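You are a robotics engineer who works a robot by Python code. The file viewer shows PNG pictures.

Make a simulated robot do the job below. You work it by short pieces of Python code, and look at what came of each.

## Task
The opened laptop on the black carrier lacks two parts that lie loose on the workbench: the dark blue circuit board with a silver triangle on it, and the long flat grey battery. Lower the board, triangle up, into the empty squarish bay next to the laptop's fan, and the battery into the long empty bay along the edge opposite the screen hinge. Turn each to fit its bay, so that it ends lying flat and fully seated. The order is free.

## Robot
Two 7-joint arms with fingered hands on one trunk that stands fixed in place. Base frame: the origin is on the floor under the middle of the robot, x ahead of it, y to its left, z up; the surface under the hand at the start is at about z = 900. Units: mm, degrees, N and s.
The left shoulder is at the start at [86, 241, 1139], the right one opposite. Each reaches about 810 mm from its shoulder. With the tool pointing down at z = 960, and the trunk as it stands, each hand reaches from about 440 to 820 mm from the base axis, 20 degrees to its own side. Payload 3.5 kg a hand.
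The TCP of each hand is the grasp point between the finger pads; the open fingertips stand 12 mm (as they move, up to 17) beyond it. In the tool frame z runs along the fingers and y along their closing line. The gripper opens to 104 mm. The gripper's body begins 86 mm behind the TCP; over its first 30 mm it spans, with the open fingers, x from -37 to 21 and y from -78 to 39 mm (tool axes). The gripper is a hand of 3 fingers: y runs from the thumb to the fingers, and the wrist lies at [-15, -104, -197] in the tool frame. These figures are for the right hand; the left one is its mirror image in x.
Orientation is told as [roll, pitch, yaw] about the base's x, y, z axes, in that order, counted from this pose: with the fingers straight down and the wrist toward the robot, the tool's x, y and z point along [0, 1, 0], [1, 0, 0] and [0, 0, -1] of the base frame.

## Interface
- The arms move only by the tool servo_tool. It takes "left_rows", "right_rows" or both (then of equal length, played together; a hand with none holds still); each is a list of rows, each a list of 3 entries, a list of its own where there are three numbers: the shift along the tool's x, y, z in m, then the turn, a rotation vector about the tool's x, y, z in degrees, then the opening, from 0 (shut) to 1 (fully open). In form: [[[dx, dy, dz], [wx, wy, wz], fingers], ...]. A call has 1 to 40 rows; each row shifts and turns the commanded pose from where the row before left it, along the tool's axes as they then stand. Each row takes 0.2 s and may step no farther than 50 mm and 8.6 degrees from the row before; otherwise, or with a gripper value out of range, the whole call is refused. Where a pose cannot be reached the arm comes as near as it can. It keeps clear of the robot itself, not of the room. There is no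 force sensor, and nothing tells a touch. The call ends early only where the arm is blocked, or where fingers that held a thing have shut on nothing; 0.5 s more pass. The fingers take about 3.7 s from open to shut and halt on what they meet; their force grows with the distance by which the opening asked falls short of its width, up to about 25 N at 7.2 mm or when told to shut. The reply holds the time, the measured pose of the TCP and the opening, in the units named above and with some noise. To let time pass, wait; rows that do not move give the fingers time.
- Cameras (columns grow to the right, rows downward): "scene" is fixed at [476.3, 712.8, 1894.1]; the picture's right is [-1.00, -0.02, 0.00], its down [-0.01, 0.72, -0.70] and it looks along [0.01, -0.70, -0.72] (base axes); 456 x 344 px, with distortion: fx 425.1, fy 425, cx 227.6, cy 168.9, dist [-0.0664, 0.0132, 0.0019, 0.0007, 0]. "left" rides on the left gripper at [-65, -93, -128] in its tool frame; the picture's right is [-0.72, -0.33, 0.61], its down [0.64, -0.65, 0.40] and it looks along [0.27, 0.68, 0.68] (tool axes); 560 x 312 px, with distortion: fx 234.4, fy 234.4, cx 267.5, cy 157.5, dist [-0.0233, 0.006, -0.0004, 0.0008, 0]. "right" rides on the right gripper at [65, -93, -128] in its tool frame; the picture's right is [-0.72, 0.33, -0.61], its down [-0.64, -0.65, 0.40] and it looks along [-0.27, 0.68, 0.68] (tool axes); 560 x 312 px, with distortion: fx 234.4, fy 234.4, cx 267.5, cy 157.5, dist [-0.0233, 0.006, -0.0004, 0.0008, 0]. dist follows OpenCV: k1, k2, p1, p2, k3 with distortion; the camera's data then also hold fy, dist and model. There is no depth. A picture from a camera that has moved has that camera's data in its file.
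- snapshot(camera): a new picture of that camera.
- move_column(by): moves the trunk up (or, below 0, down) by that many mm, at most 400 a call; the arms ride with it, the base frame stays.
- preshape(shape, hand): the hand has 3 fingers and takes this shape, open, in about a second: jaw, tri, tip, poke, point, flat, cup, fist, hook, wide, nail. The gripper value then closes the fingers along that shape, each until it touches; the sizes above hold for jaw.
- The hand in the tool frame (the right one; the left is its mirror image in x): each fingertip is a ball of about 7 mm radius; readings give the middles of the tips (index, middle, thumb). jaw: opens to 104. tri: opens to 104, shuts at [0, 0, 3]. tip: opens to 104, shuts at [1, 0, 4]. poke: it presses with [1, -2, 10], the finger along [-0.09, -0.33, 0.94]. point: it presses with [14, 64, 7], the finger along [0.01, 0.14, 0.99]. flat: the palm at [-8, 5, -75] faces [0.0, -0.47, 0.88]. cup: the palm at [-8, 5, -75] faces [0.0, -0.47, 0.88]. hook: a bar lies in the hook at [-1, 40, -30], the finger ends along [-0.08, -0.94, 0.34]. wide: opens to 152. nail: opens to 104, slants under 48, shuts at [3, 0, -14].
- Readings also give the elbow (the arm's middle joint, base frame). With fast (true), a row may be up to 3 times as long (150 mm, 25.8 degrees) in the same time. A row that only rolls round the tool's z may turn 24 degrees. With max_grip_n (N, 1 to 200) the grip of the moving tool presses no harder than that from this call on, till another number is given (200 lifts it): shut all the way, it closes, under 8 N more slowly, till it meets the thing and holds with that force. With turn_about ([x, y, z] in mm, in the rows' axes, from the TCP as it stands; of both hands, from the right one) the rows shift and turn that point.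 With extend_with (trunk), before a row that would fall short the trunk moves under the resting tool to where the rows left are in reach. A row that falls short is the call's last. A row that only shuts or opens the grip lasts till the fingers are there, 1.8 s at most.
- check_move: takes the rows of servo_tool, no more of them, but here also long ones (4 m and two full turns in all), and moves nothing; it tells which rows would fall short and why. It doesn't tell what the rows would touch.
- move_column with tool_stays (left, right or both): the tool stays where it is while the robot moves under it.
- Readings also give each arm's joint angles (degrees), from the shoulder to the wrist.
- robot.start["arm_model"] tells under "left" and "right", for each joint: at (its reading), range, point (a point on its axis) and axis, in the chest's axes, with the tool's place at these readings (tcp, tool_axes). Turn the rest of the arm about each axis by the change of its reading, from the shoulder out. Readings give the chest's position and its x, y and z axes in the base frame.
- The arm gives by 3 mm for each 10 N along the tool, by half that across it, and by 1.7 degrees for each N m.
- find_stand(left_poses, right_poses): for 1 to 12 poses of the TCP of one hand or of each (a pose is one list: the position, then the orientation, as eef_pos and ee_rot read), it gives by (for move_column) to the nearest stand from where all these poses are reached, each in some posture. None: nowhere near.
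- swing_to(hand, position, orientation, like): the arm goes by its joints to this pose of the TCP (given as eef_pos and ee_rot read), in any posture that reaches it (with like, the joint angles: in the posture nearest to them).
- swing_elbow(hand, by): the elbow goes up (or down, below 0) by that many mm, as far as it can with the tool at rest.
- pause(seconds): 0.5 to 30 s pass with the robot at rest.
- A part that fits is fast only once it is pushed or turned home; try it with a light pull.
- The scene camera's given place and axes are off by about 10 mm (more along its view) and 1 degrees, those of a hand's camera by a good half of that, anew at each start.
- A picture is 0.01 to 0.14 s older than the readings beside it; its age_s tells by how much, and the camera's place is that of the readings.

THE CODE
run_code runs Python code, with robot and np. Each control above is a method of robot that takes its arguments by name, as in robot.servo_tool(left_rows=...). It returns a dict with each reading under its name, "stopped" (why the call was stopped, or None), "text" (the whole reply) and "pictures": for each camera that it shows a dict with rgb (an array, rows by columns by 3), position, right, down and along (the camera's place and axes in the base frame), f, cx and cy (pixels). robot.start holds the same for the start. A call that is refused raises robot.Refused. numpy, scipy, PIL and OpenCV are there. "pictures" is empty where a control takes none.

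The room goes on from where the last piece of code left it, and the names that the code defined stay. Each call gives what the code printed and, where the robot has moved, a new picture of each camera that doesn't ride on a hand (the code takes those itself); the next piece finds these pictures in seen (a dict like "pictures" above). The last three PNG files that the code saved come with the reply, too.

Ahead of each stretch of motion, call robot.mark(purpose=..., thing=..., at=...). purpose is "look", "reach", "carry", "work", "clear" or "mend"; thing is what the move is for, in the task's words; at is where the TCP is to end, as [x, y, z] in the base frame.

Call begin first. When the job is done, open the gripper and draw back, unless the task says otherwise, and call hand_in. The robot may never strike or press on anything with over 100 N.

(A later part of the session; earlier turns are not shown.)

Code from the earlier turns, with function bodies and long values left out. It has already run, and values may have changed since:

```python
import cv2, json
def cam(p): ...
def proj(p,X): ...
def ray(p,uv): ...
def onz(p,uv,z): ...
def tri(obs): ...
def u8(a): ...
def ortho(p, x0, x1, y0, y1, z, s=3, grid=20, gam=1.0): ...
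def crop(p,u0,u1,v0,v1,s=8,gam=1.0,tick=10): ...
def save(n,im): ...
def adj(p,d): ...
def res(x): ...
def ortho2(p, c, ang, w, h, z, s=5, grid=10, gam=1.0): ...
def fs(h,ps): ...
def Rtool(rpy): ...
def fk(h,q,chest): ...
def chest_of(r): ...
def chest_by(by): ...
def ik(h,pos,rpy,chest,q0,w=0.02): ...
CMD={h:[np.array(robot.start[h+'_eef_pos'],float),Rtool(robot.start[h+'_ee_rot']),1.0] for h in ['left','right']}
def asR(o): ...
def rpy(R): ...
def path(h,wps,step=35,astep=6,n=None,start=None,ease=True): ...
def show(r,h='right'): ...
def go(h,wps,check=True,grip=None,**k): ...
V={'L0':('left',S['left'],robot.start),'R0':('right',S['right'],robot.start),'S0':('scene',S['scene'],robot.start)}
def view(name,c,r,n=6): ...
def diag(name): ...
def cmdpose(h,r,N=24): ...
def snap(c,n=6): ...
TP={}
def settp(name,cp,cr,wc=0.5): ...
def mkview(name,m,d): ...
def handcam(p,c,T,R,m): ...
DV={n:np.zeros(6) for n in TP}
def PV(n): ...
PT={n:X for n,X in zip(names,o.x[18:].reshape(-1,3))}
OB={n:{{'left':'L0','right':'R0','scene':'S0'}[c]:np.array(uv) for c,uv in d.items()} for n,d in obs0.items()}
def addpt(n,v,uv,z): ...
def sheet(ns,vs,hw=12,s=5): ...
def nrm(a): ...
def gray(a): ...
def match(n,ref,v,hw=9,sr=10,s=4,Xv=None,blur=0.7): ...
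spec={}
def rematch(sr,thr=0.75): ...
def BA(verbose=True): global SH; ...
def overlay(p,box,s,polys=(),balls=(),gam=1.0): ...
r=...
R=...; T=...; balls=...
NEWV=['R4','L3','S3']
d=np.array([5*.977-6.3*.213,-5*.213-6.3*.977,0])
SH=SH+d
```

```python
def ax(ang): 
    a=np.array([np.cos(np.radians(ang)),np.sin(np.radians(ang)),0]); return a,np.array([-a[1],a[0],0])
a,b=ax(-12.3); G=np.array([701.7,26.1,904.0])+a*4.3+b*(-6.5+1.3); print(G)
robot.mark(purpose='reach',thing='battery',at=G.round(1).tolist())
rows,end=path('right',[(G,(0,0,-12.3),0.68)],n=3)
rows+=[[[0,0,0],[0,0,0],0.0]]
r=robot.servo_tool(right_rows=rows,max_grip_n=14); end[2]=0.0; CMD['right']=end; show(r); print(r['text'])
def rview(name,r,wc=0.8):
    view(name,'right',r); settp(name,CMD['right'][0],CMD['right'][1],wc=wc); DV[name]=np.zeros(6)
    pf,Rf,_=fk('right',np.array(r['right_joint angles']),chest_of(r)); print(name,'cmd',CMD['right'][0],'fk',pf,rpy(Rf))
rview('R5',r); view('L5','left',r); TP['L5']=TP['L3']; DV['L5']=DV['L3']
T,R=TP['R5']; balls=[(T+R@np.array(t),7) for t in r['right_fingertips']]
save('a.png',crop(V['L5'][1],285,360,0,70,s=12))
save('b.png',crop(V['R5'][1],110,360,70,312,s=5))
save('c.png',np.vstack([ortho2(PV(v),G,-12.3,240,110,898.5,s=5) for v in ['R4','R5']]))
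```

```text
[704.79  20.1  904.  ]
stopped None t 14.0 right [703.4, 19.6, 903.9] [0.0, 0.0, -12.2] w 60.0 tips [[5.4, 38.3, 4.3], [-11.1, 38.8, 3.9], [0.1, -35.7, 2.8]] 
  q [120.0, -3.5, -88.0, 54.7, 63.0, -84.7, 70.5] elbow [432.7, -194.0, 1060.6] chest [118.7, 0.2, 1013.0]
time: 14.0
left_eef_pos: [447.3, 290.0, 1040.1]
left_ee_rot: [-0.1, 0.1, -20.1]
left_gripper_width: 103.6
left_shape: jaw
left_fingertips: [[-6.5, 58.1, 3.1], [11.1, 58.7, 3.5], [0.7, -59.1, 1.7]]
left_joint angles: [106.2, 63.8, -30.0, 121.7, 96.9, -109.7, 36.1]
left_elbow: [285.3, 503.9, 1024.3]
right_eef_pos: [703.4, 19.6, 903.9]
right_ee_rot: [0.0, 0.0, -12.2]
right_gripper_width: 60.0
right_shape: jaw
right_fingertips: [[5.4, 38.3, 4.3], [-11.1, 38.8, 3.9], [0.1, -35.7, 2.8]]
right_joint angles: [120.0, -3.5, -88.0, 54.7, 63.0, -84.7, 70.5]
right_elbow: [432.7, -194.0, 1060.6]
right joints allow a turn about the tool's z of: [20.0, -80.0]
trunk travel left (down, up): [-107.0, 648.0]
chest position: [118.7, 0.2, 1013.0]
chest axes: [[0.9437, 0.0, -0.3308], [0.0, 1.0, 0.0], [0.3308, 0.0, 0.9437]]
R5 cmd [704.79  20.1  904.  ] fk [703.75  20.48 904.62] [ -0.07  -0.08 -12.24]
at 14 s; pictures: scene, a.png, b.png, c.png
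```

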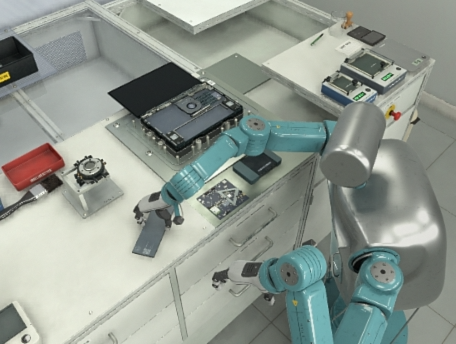

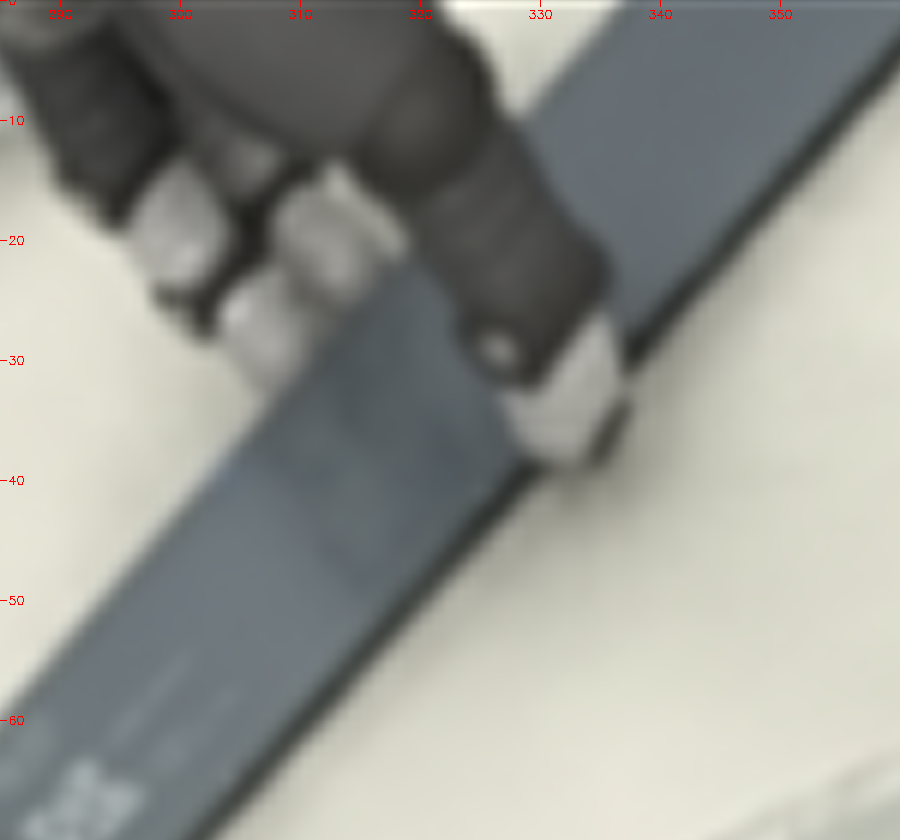

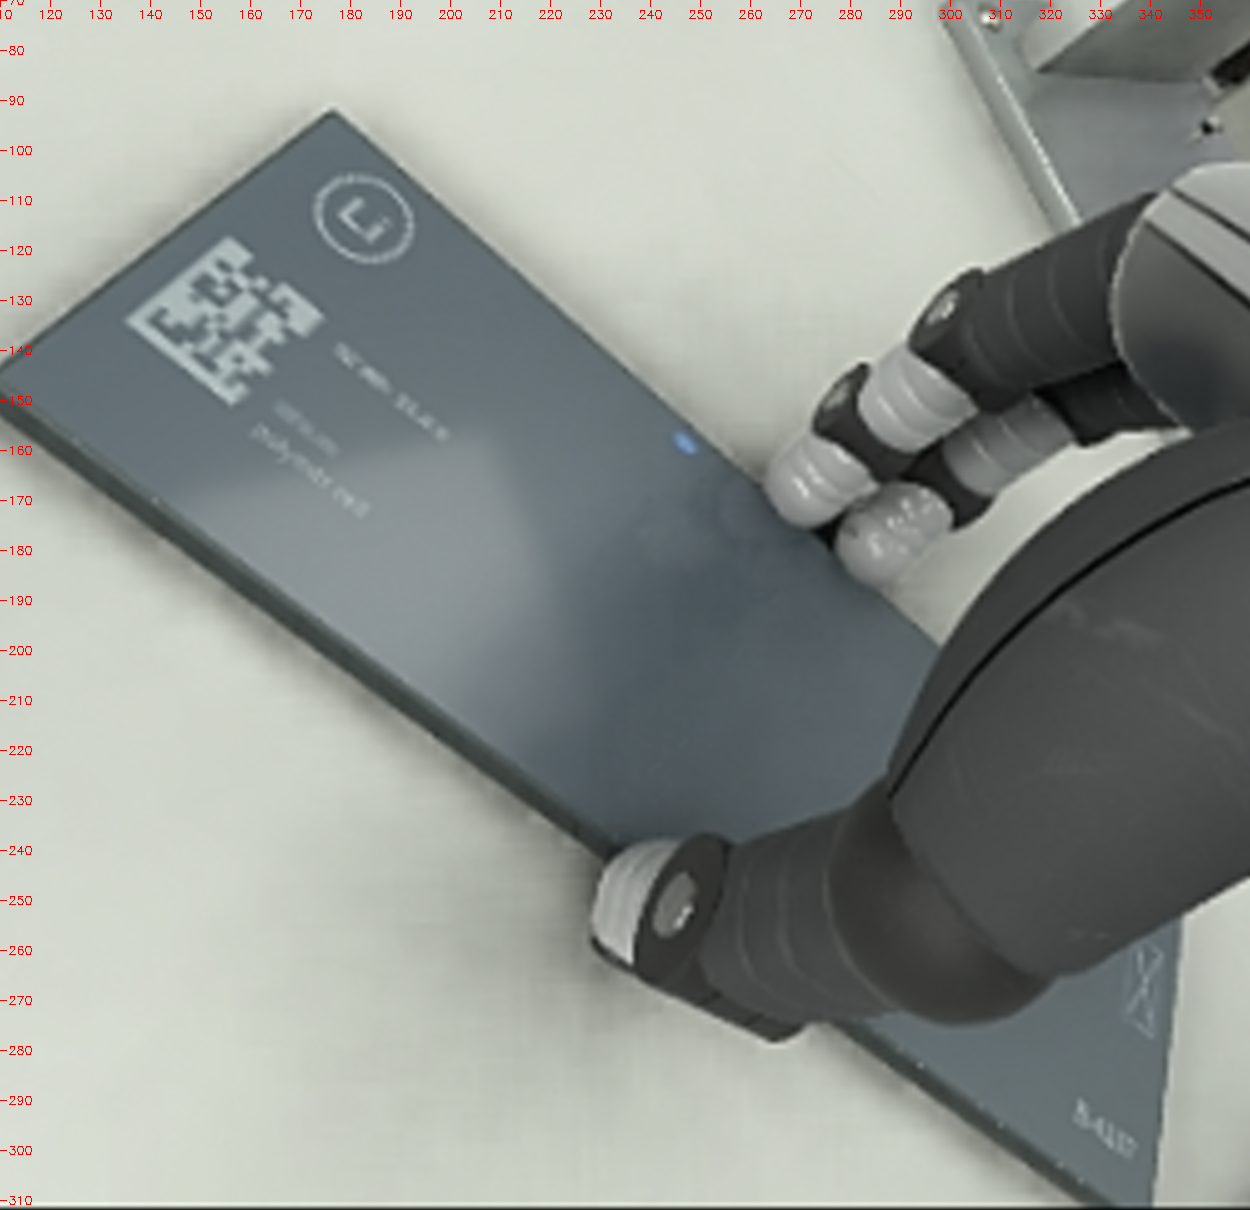

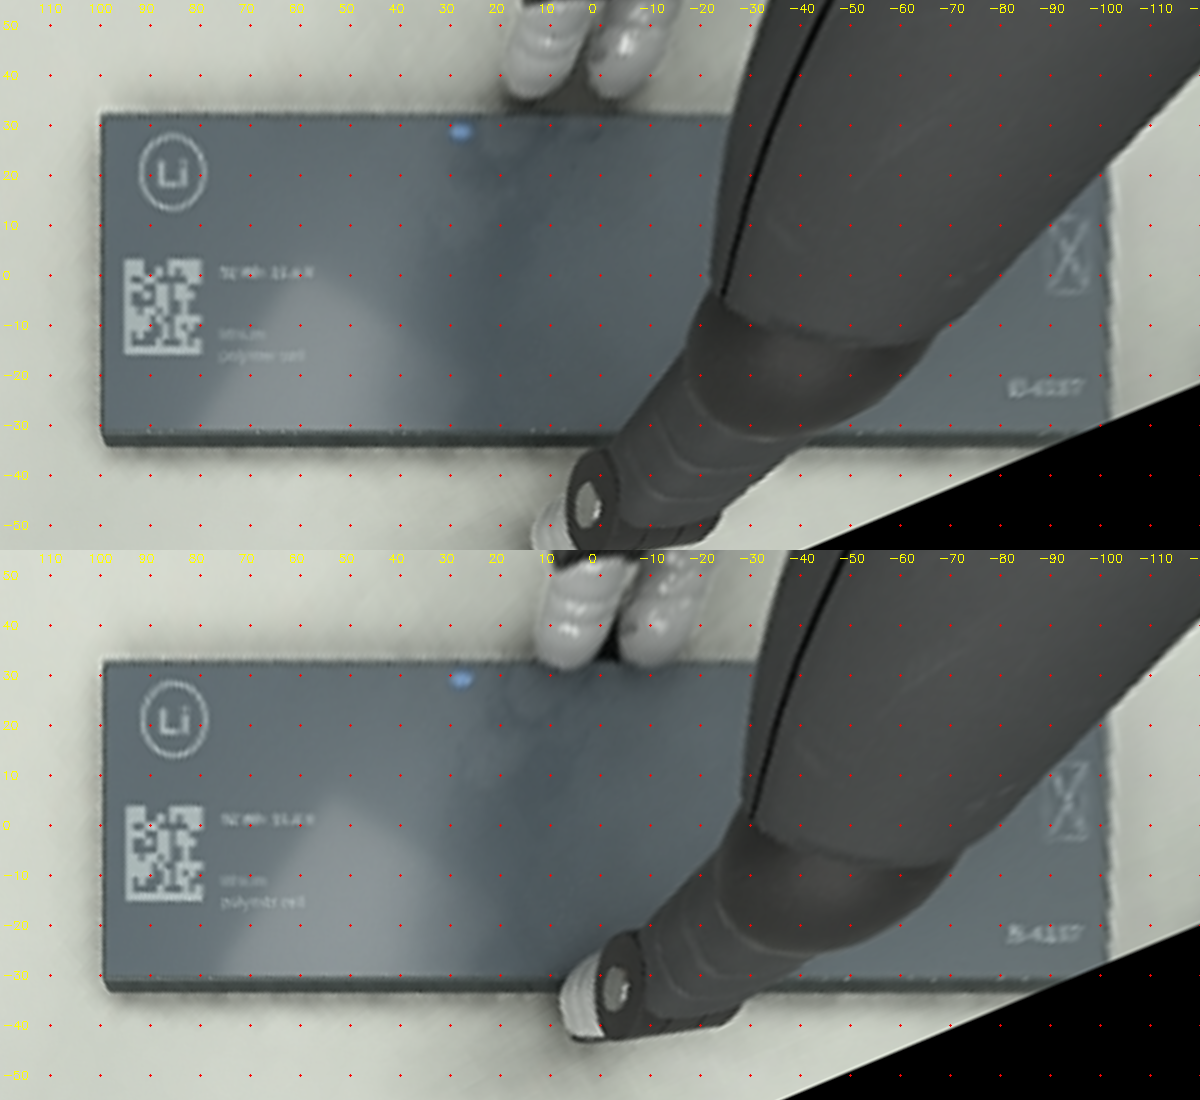

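```python
robot.mark(purpose='carry',thing='battery',at=[700,15,940])
r=go('right',[(G+[0,0,16],(0,0,-12.3),0),((700,15,940),(0,0,-12.3),0)],step=9)
rview('R6',r)
save('b.png',crop(V['R6'][1],0,560,0,312,s=2.6,tick=50))
save('c.png',np.vstack([ortho2(PV(v),TP[v][0],-12.3,240,110,TP[v][0][2]-5.5,s=5) for v in ['R5','R6']]))
```

```text
stopped stopped in row 4 (right hand): the held thing left the tool; the commanded pose is now the measured one t 15.1 right [703.1, 18.1, 926.8] [0.1, 0.0, -12.2] w 43.9 tips [[6.2, 27.8, 3.3], [-10.6, 30.1, 3.4], [-0.3, -26.8, 1.8]] 
  q [121.9, -3.9, -86.4, 53.1, 63.8, -86.3, 68.5] elbow [429.6, -188.6, 1075.0] chest [118.8, 0.1, 1013.0]
R6 cmd [700.  15. 940.] fk [703.19  18.44 926.89] [ -0.08  -0.06 -12.28]
at 17 s; pictures: scene, b.png, c.png
```

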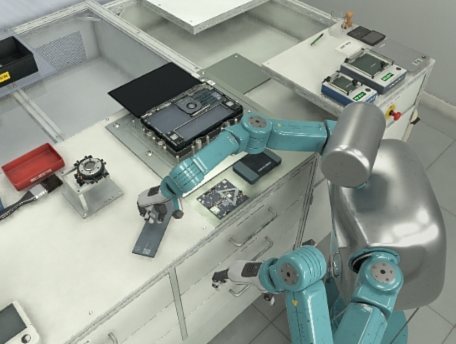

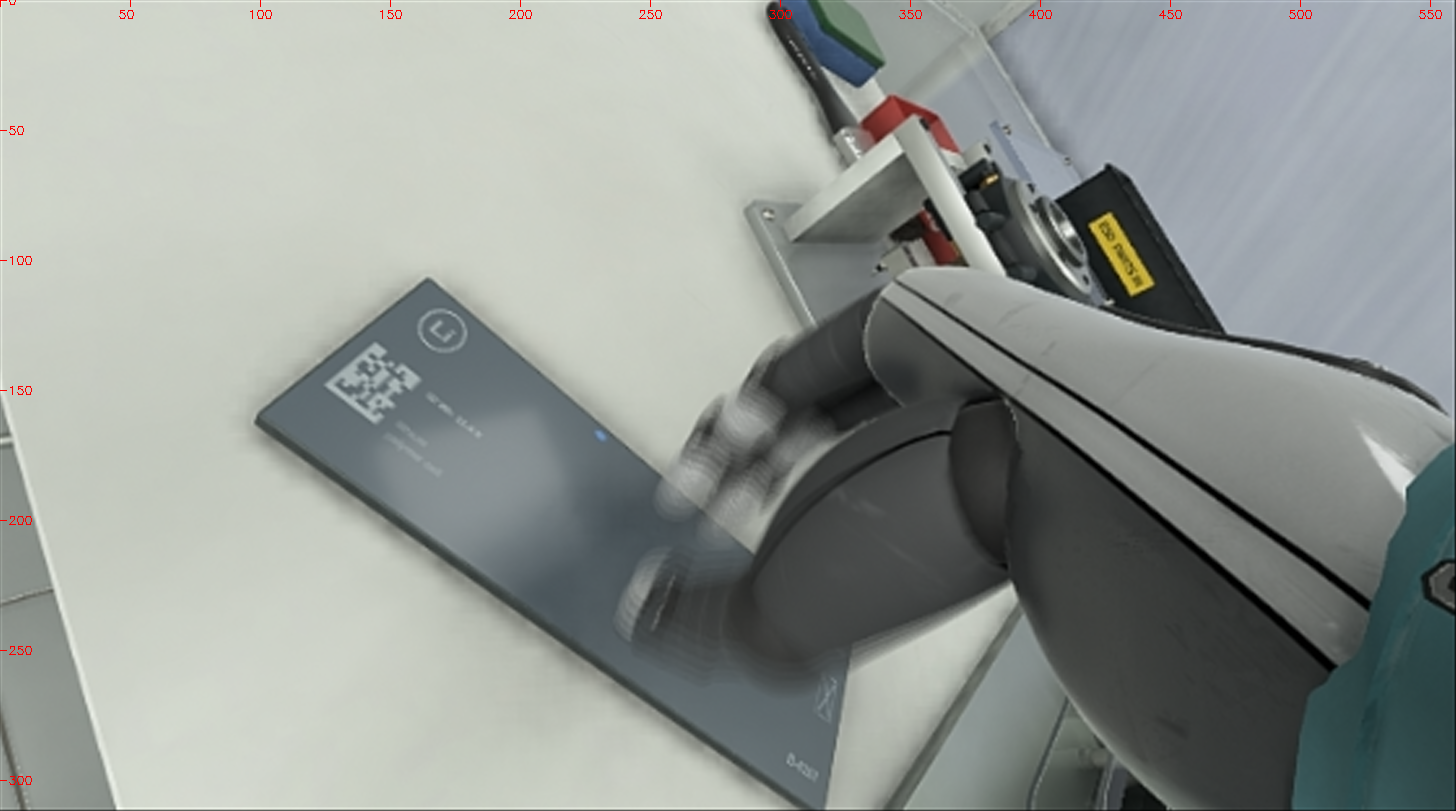

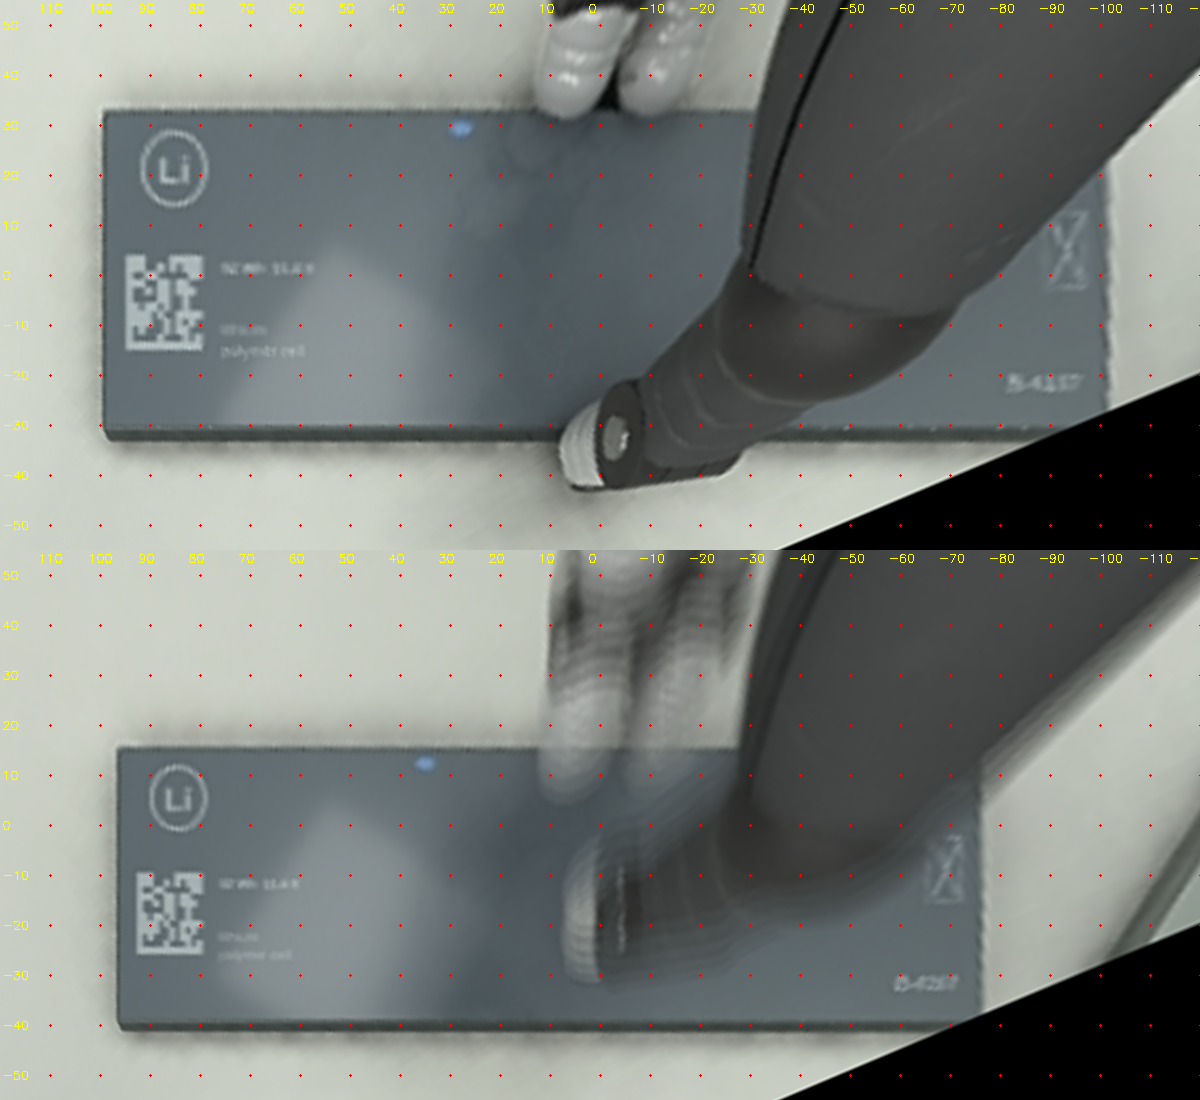

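```python
CMD['right']=[np.array([703.2,18.2,926.8]),Rtool([0,0,-12.3]),0.0]
c=robot.check_move(right_rows=[[[0,0,0],[0,0,0],0]]); print(c['text'])
rview('R6',r)
save('c.png',np.vstack([ortho2(PV(v),G,-12.3,240,110,898.5,s=5) for v in ['R5','R6']]))
print(cmdpose('right',{'right_fingertips':[[6,7,4],[-11,7,4],[0,-8,3]]}))
```

```text
every row is in reach
right fingertips at the last pose, as now bent (base frame): [[713.0, 23.0, 923.0], [710.0, 6.0, 923.0], [693.0, 21.0, 924.0]]
R6 cmd [703.2  18.2 926.8] fk [703.19  18.44 926.89] [ -0.08  -0.06 -12.28]
[[ 1.21  0.21  0.18]
 [ 2.45 -0.01  0.18]
 [-2.61  1.01  0.18]]
at 17 s; pictures: scene, c.png
```

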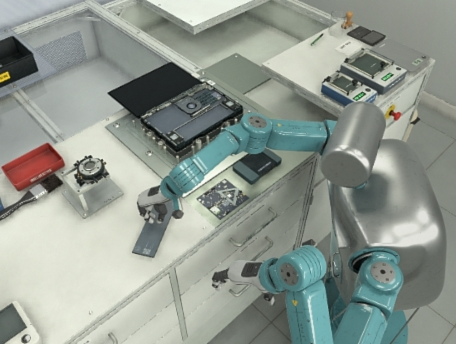

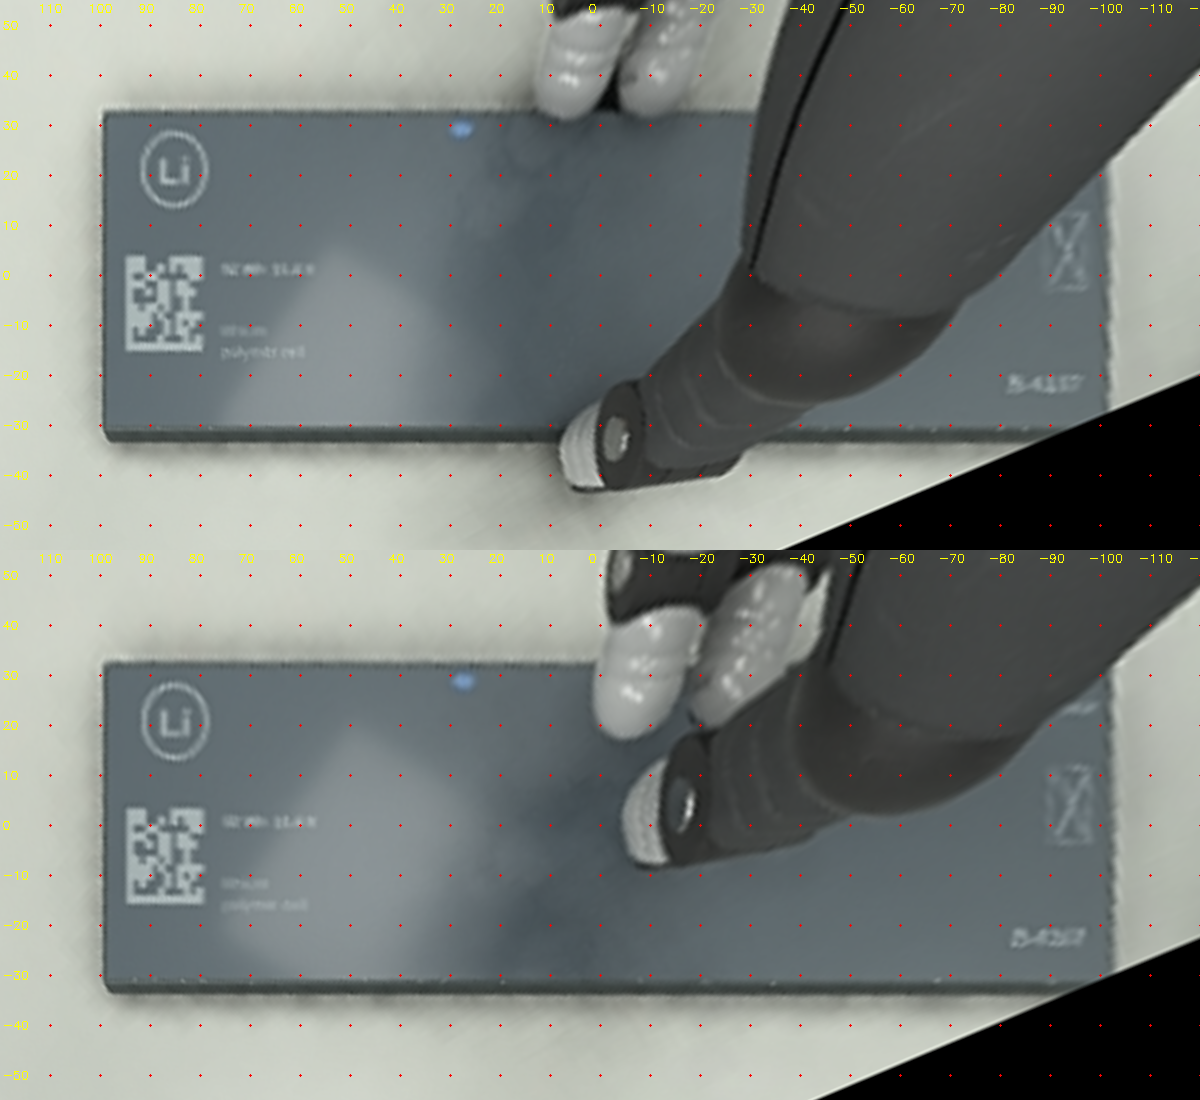

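```python
CMD['right'][0]=CMD['right'][0]+[-0.3,0.5,0.1]
G2=G+a*0.5; G2[2]=901.3
robot.mark(purpose='mend',thing='battery',at=G2.round(1).tolist())
st=[CMD['right'][0],CMD['right'][1],0.72]
r1,e1=path('right',[((G2[0],G2[1],917),(0,0,-12.3),0.72)],n=4,start=st,ease=False)
r2,e2=path('right',[(G2,(0,0,-12.3),0.72)],n=4,start=e1)
r=robot.servo_tool(right_rows=[[[0,0,0],[0,0,0],0.72]]+r1+r2); CMD['right']=e2; show(r)
rview('R7',r,wc=1); view('L7','left',r)
save('a.png',np.hstack([crop(V[v][1],285,350,0,60,s=11) for v in ['L5','L7']]))
save('b.png',crop(V['R7'][1],200,340,110,312,s=6))
save('c.png',np.vstack([ortho2(PV(v),G,-12.3,240,110,898.5,s=5) for v in ['R4','R7']]))
```

```text
stopped None t 19.6 right [706.5, 19.4, 902.9] [0.0, -0.3, -12.2] w 76.0 tips [[6.2, 43.5, 4.2], [-10.8, 45.3, 2.4], [-0.3, -46.2, 2.6]] 
  q [119.3, -3.4, -87.3, 54.4, 61.9, -84.6, 70.1] elbow [431.6, -195.0, 1059.6] chest [118.4, 0.2, 1013.1]
R7 cmd [705.28  20.   901.3 ] fk [706.31  18.65 902.77] [ -0.    -0.27 -12.27]
at 20 s; pictures: scene, a.png, b.png, c.png
```

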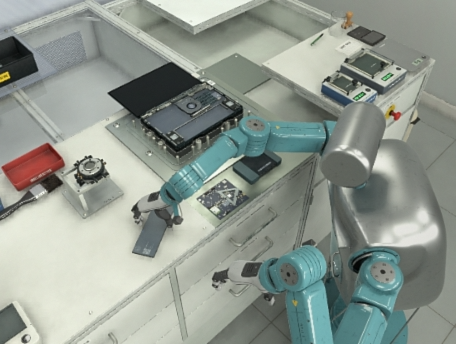

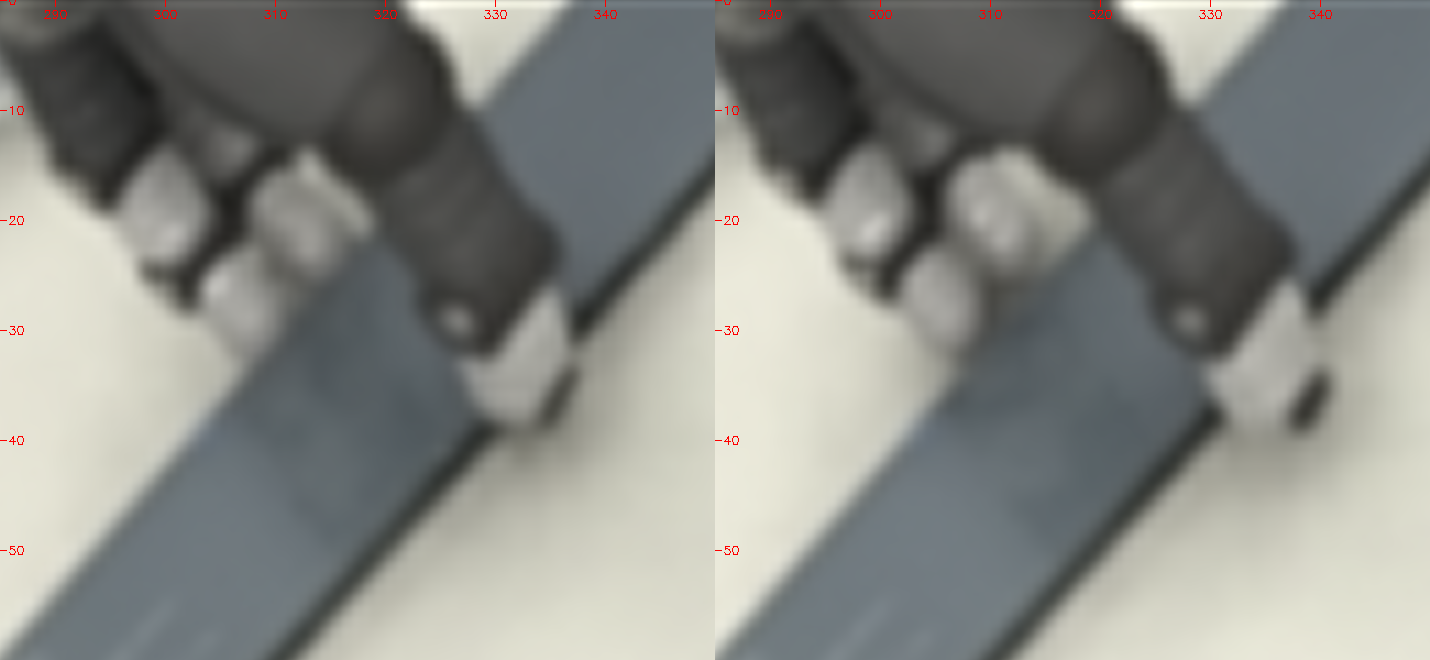

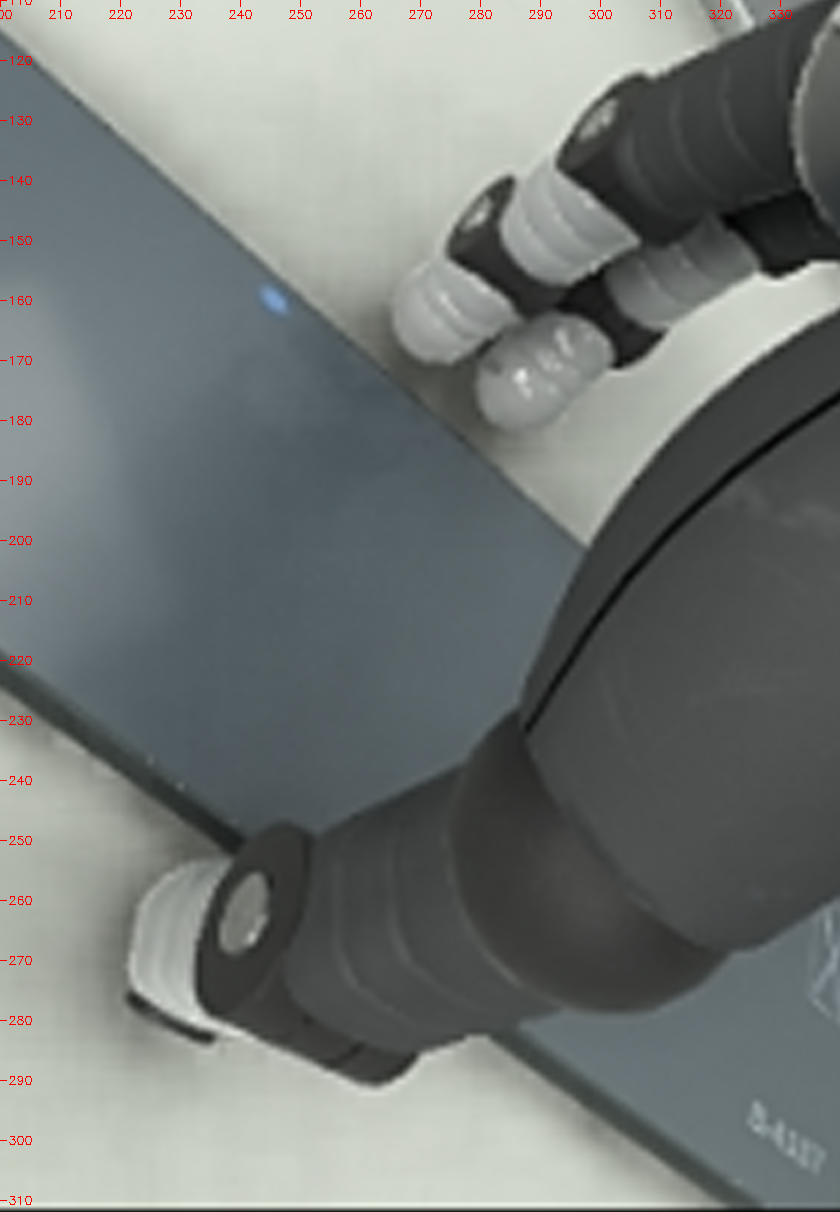

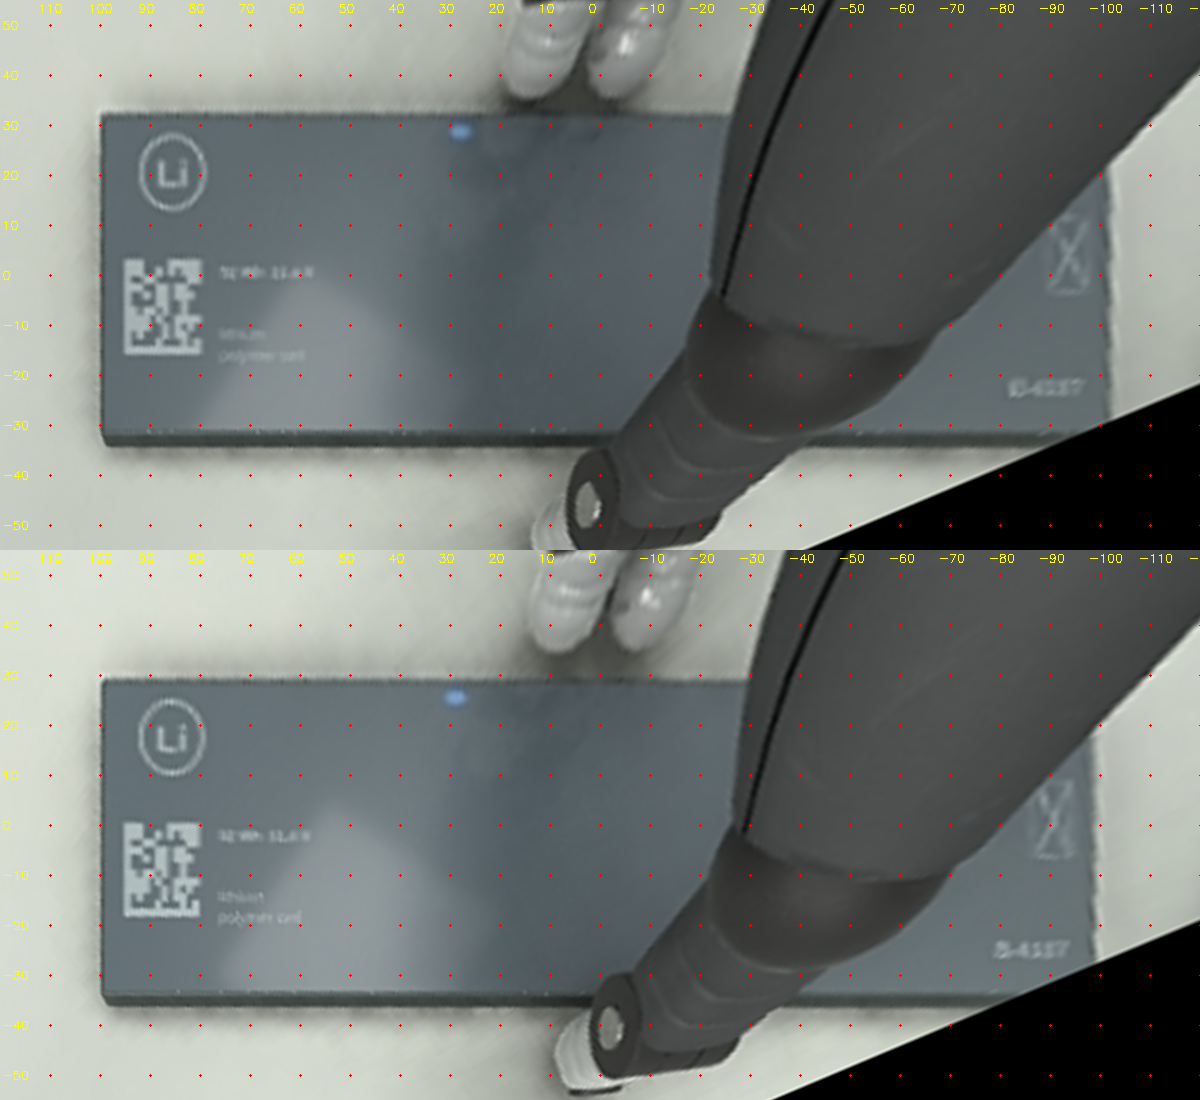

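```python
G3=G2-a*1.2; G3[2]=901.7
robot.mark(purpose='mend',thing='battery',at=G3.round(1).tolist())
rows,end=path('right',[(G3,(0,0,-12.3),0.0)],n=1)
rows+=[[[0,0,0],[0,0,0],0.0]]*4
r=robot.servo_tool(right_rows=rows,max_grip_n=200); CMD['right']=end; show(r)
rview('R8',r,wc=0); view('L8','left',r)
save('a.png',np.hstack([crop(V[v][1],285,350,0,60,s=11) for v in ['L5','L8']]))
save('b.png',np.hstack([crop(V[v][1],215,325,120,290,s=7) for v in ['R5','R8']]))
save('c.png',np.vstack([ortho2(PV(v),G,-12.3,240,110,898.5,s=5) for v in ['R5','R8']]))
```

```text
stopped None t 21.1 right [705.5, 20.2, 906.8] [0.2, -0.4, -12.3] w 52.1 tips [[6.5, 30.2, 2.1], [-11.2, 34.1, 2.8], [-0.1, -31.6, 2.3]] 
  q [119.6, -3.3, -87.0, 54.7, 62.0, -84.9, 70.2] elbow [430.6, -194.5, 1061.2] chest [118.9, -0.1, 1011.8]
R8 cmd [704.11  20.25 901.7 ] fk [705.75  18.99 905.48] [  0.19  -0.34 -12.26]
at 21 s; pictures: scene, a.png, b.png, c.png
```

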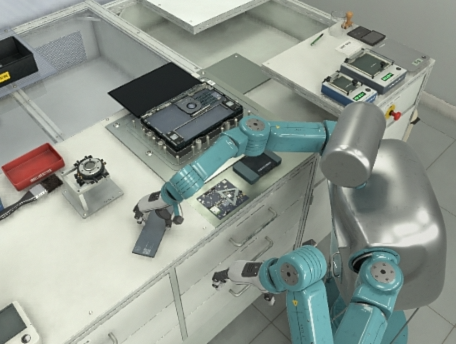

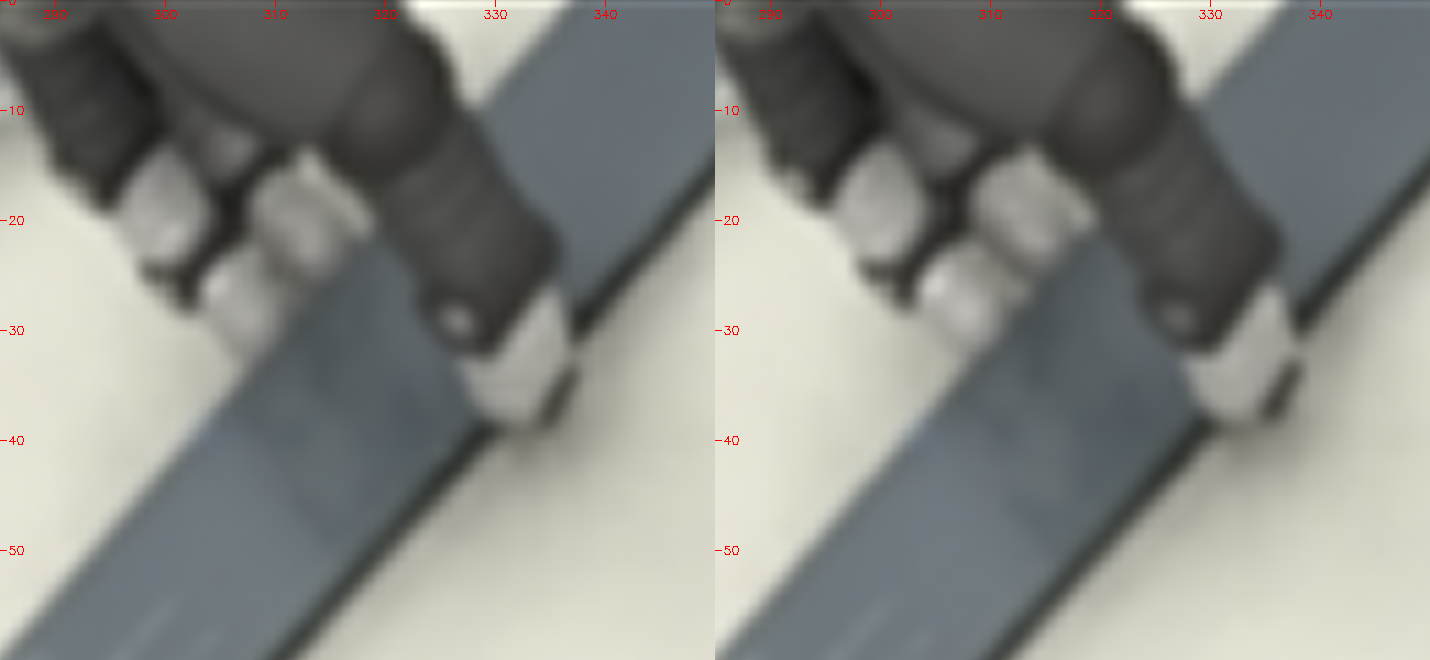

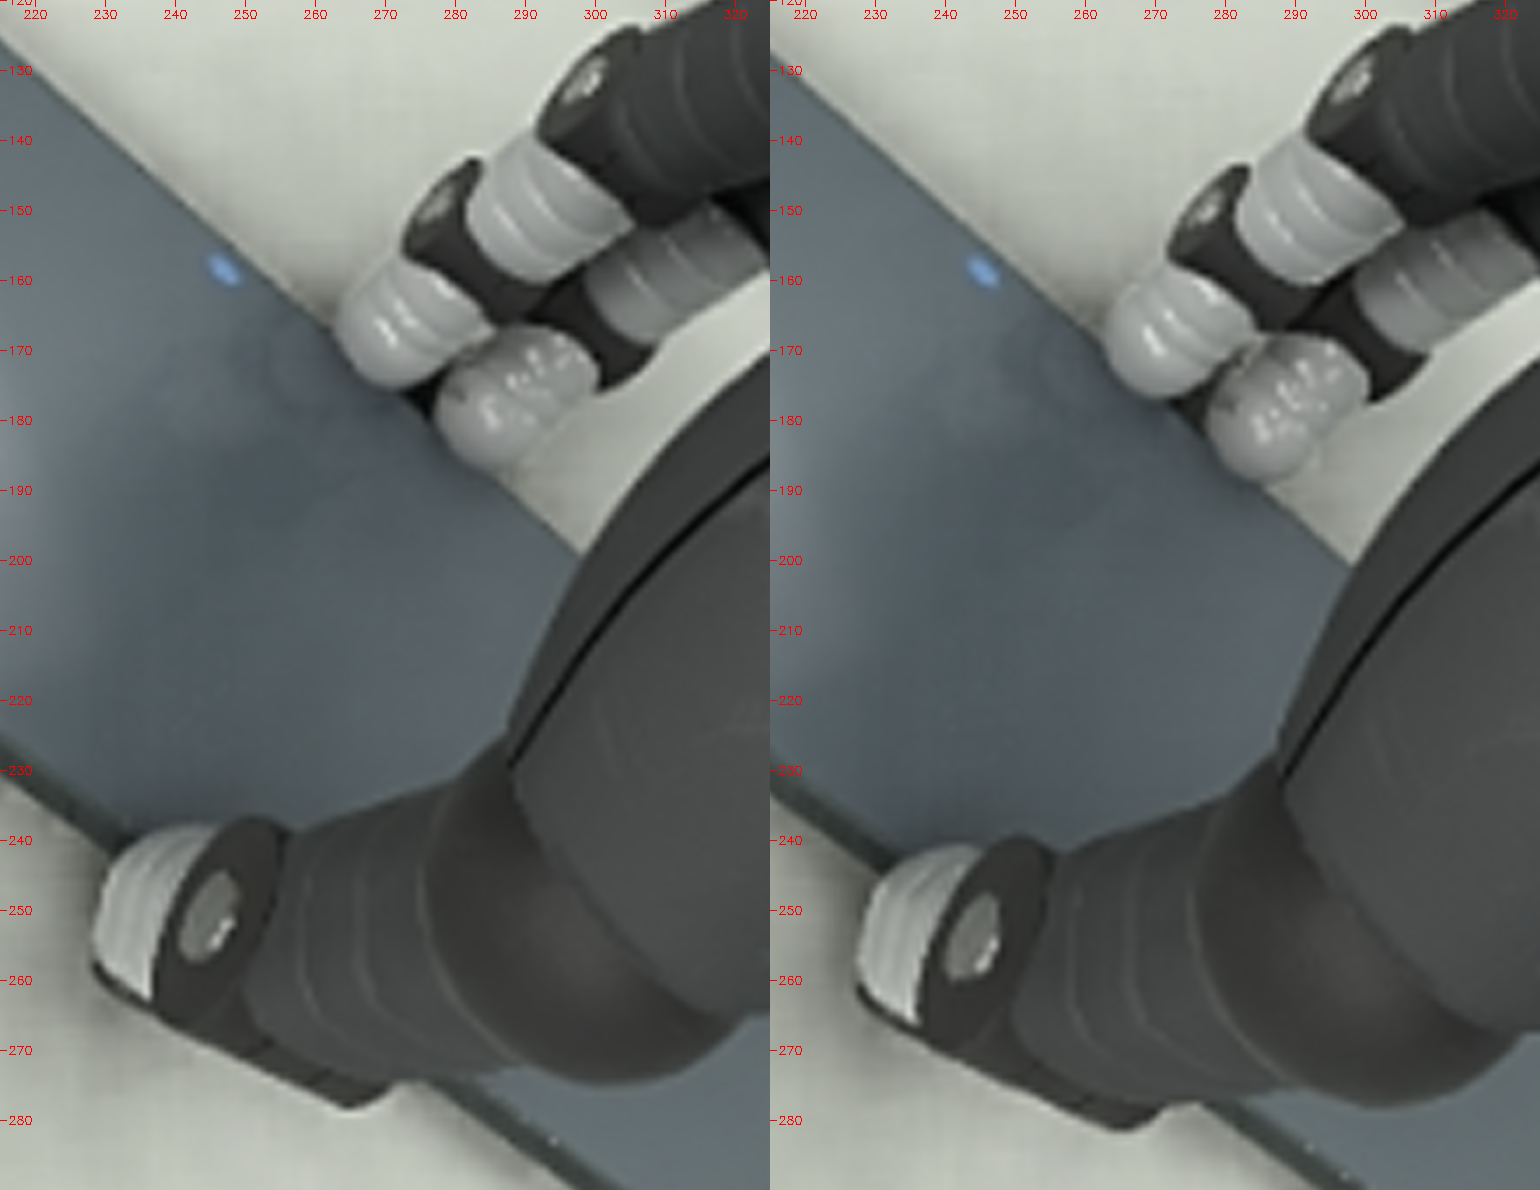

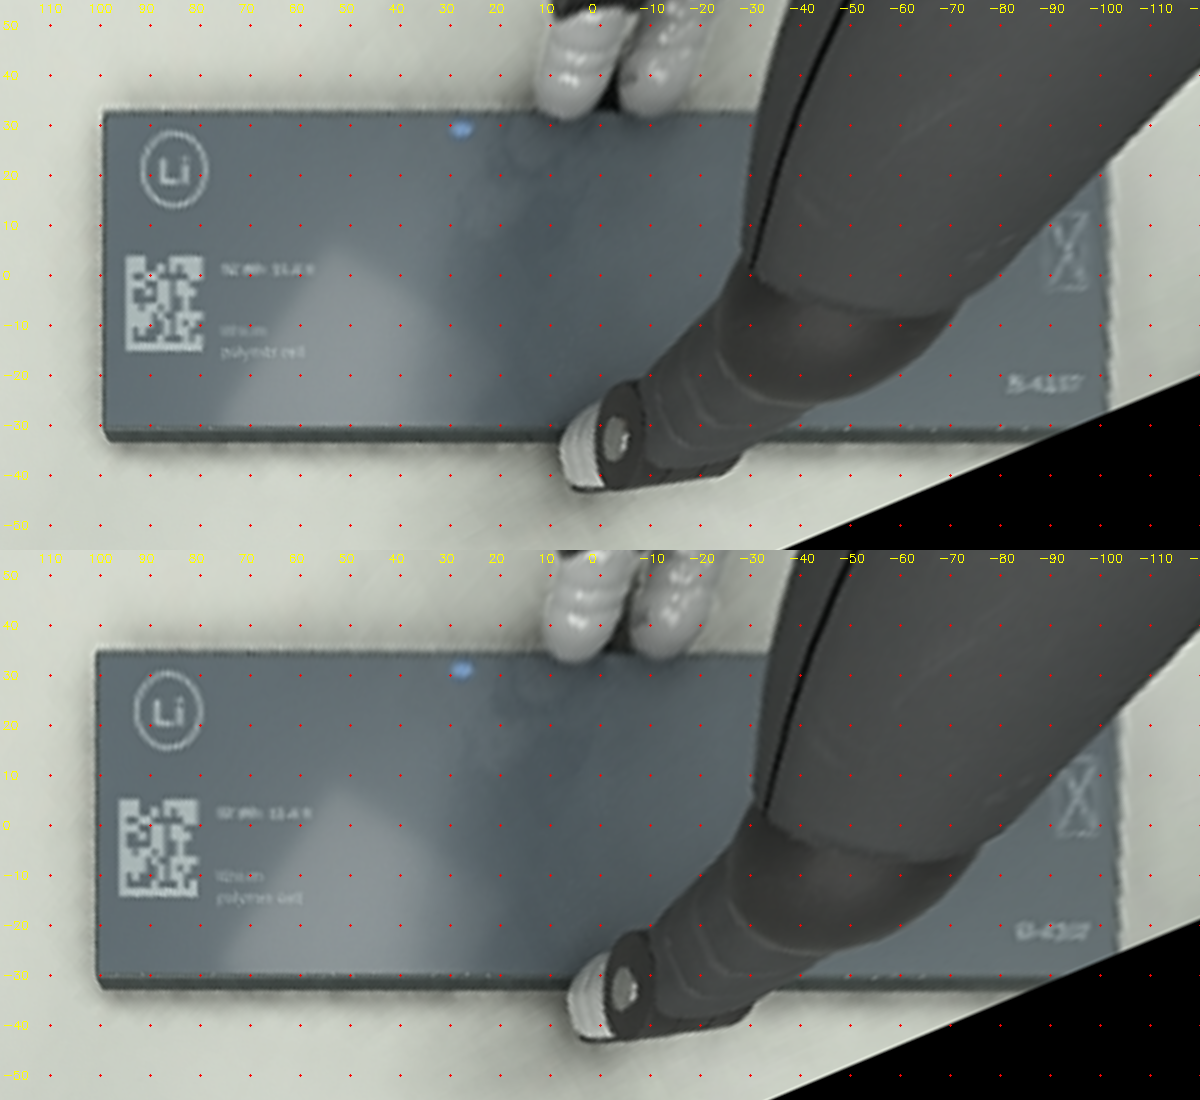

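```python
def tipsnow(h='right',N=16):
    rng=np.random.default_rng(1); p,R,_=CMD[h]; D=[]
    for i in range(N):
        d=rng.uniform(-1,1,3); d[2]-=1
        c=robot.check_move(**{h+'_rows':[[(d/1000).tolist(),[0,0,0],CMD[h][2]]]})
        D.append((np.array(c[h+' fingertips at the last pose, as now bent (base frame)'])-p)@R-d)
    return np.mean(D,0)
print(tipsnow())
pp=snap('right'); print(pp['position'],V['R8'][1]['position'],V['R7'][1]['position'],V['R5'][1]['position'], np.abs(nrm(pp['rgb'])-nrm(V['R8'][1]['rgb'])).max())
import matplotlib
```

```text
[[  5.76  31.64   3.19]
 [-11.12  34.62   3.19]
 [ -0.31 -29.34   2.19]]
[ 628.5  102.2 1034.1] [ 628.5  102.2 1034.1] [ 630.4  102.6 1030.7] [ 628.3  103.1 1032.6] 2.1196594
Traceback (most recent call last):
  File "code26", line 11, in <module>
    import matplotlib
ModuleNotFoundError: No module named 'matplotlib'
at 21 s; pictures: scene
```

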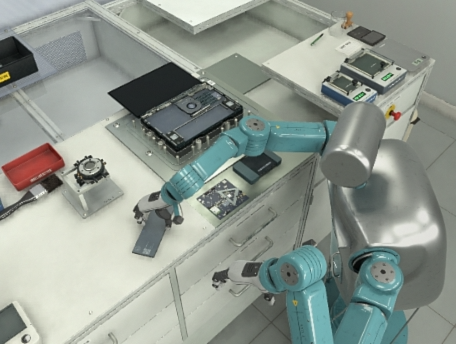

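```python
Gold=G-SH
for v,c0,brange in [('R2',Gold,(-80,-40)),('L2',Gold,(-40,80)),('R4',G,(30,90)),('R6',G,(-60,60))]:
    p=PV(v); im=ortho2(p,c0,-12.3,240,110,898.5,s=2,grid=None)
    cols=slice(int((120-brange[1])*2),int((120-brange[0])*2)); prof=im[:,cols].mean(1)
    A=55-(np.arange(220)+.5)/2; d=p['position']-c0
    k=(A<-26)&(A>-44)
    print(v,'mm of height per mm',(p['position'][2]-898.5)/(-(d@a)-34)); print(np.c_[A[k],prof[k].mean(1)].round(1).T)
save('a.png',crop(V['R2'][1],60,145,55,105,s=16,gam=.7)); save('b.png',crop(V['R0'][1],55,120,10,45,s=20,gam=.7))
```

```text
R2 mm of height per mm 1.7106402359070532
[[-26.2 -26.8 -27.2 -27.8 -28.2 -28.8 -29.2 -29.8 -30.2 -30.8 -31.2 -31.8 -32.2 -32.8 -33.2 -33.8 -34.2 -34.8 -35.2 -35.8 -36.2 -36.8 -37.2 -37.8 -38.2 -38.8
  -39.2 -39.8 -40.2 -40.8 -41.2 -41.8 -42.2 -42.8 -43.2 -43.8]
 [107.5 107.4 107.4 107.4 107.5 107.5 107.4 107.5 107.9 108.3 107.4 101.4  87.6  71.1  59.8  54.   54.2  70.  106.3 145.3 165.8 169.2 168.2 169.2 172.  176.1
  181.2 186.5 191.1 195.2 198.8 201.7 204.1 206.  207.4 208.6]]
L2 mm of height per mm 0.7883478152012582
[[-26.2 -26.8 -27.2 -27.8 -28.2 -28.8 -29.2 -29.8 -30.2 -30.8 -31.2 -31.8 -32.2 -32.8 -33.2 -33.8 -34.2 -34.8 -35.2 -35.8 -36.2 -36.8 -37.2 -37.8 -38.2 -38.8
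  -39.2 -39.8 -40.2 -40.8 -41.2 -41.8 -42.2 -42.8 -43.2 -43.8]
 [132.8 132.7 132.3 131.5 130.1 128.1 125.3 121.7 117.1 111.7 105.7  99.1  92.5  86.4  81.2  77.7  76.3  77.5  81.5  88.2  97.3 108.4 120.8 133.9 146.9 159.1
  170.1 179.7 187.6 193.9 198.7 202.2 204.7 206.4 207.7 208.6]]
R4 mm of height per mm 2.150304954645062
[[-26.2 -26.8 -27.2 -27.8 -28.2 -28.8 -29.2 -29.8 -30.2 -30.8 -31.2 -31.8 -32.2 -32.8 -33.2 -33.8 -34.2 -34.8 -35.2 -35.8 -36.2 -36.8 -37.2 -37.8 -38.2 -38.8
  -39.2 -39.8 -40.2 -40.8 -41.2 -41.8 -42.2 -42.8 -43.2 -43.8]
 [128.7 128.8 128.9 129.1 129.1 129.2 129.3 130.  132.4 125.  104.   88.8  71.2  64.1  64.   60.   76.6 123.  139.7 139.5 142.9 149.6 157.8 165.6 172.4 178.5
  183.8 188.2 191.6 194.2 196.1 197.2 197.9 198.4 198.7 198.8]]
R6 mm of height per mm 2.657028803360303
[[-26.2 -26.8 -27.2 -27.8 -28.2 -28.8 -29.2 -29.8 -30.2 -30.8 -31.2 -31.8 -32.2 -32.8 -33.2 -33.8 -34.2 -34.8 -35.2 -35.8 -36.2 -36.8 -37.2 -37.8 -38.2 -38.8
  -39.2 -39.8 -40.2 -40.8 -41.2 -41.8 -42.2 -42.8 -43.2 -43.8]
 [107.5 107.5 107.6 107.7 107.9 108.  108.1 108.9 110.2 104.6  91.6  79.6  68.1  63.2  62.6  81.9 123.1 142.8 143.2 144.8 149.1 155.2 161.9 168.2 173.5 178.2
  182.2 185.7 188.6 190.7 192.3 193.6 194.4 194.8 195.1 195.4]]
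at 21 s; pictures: a.png, b.png
```

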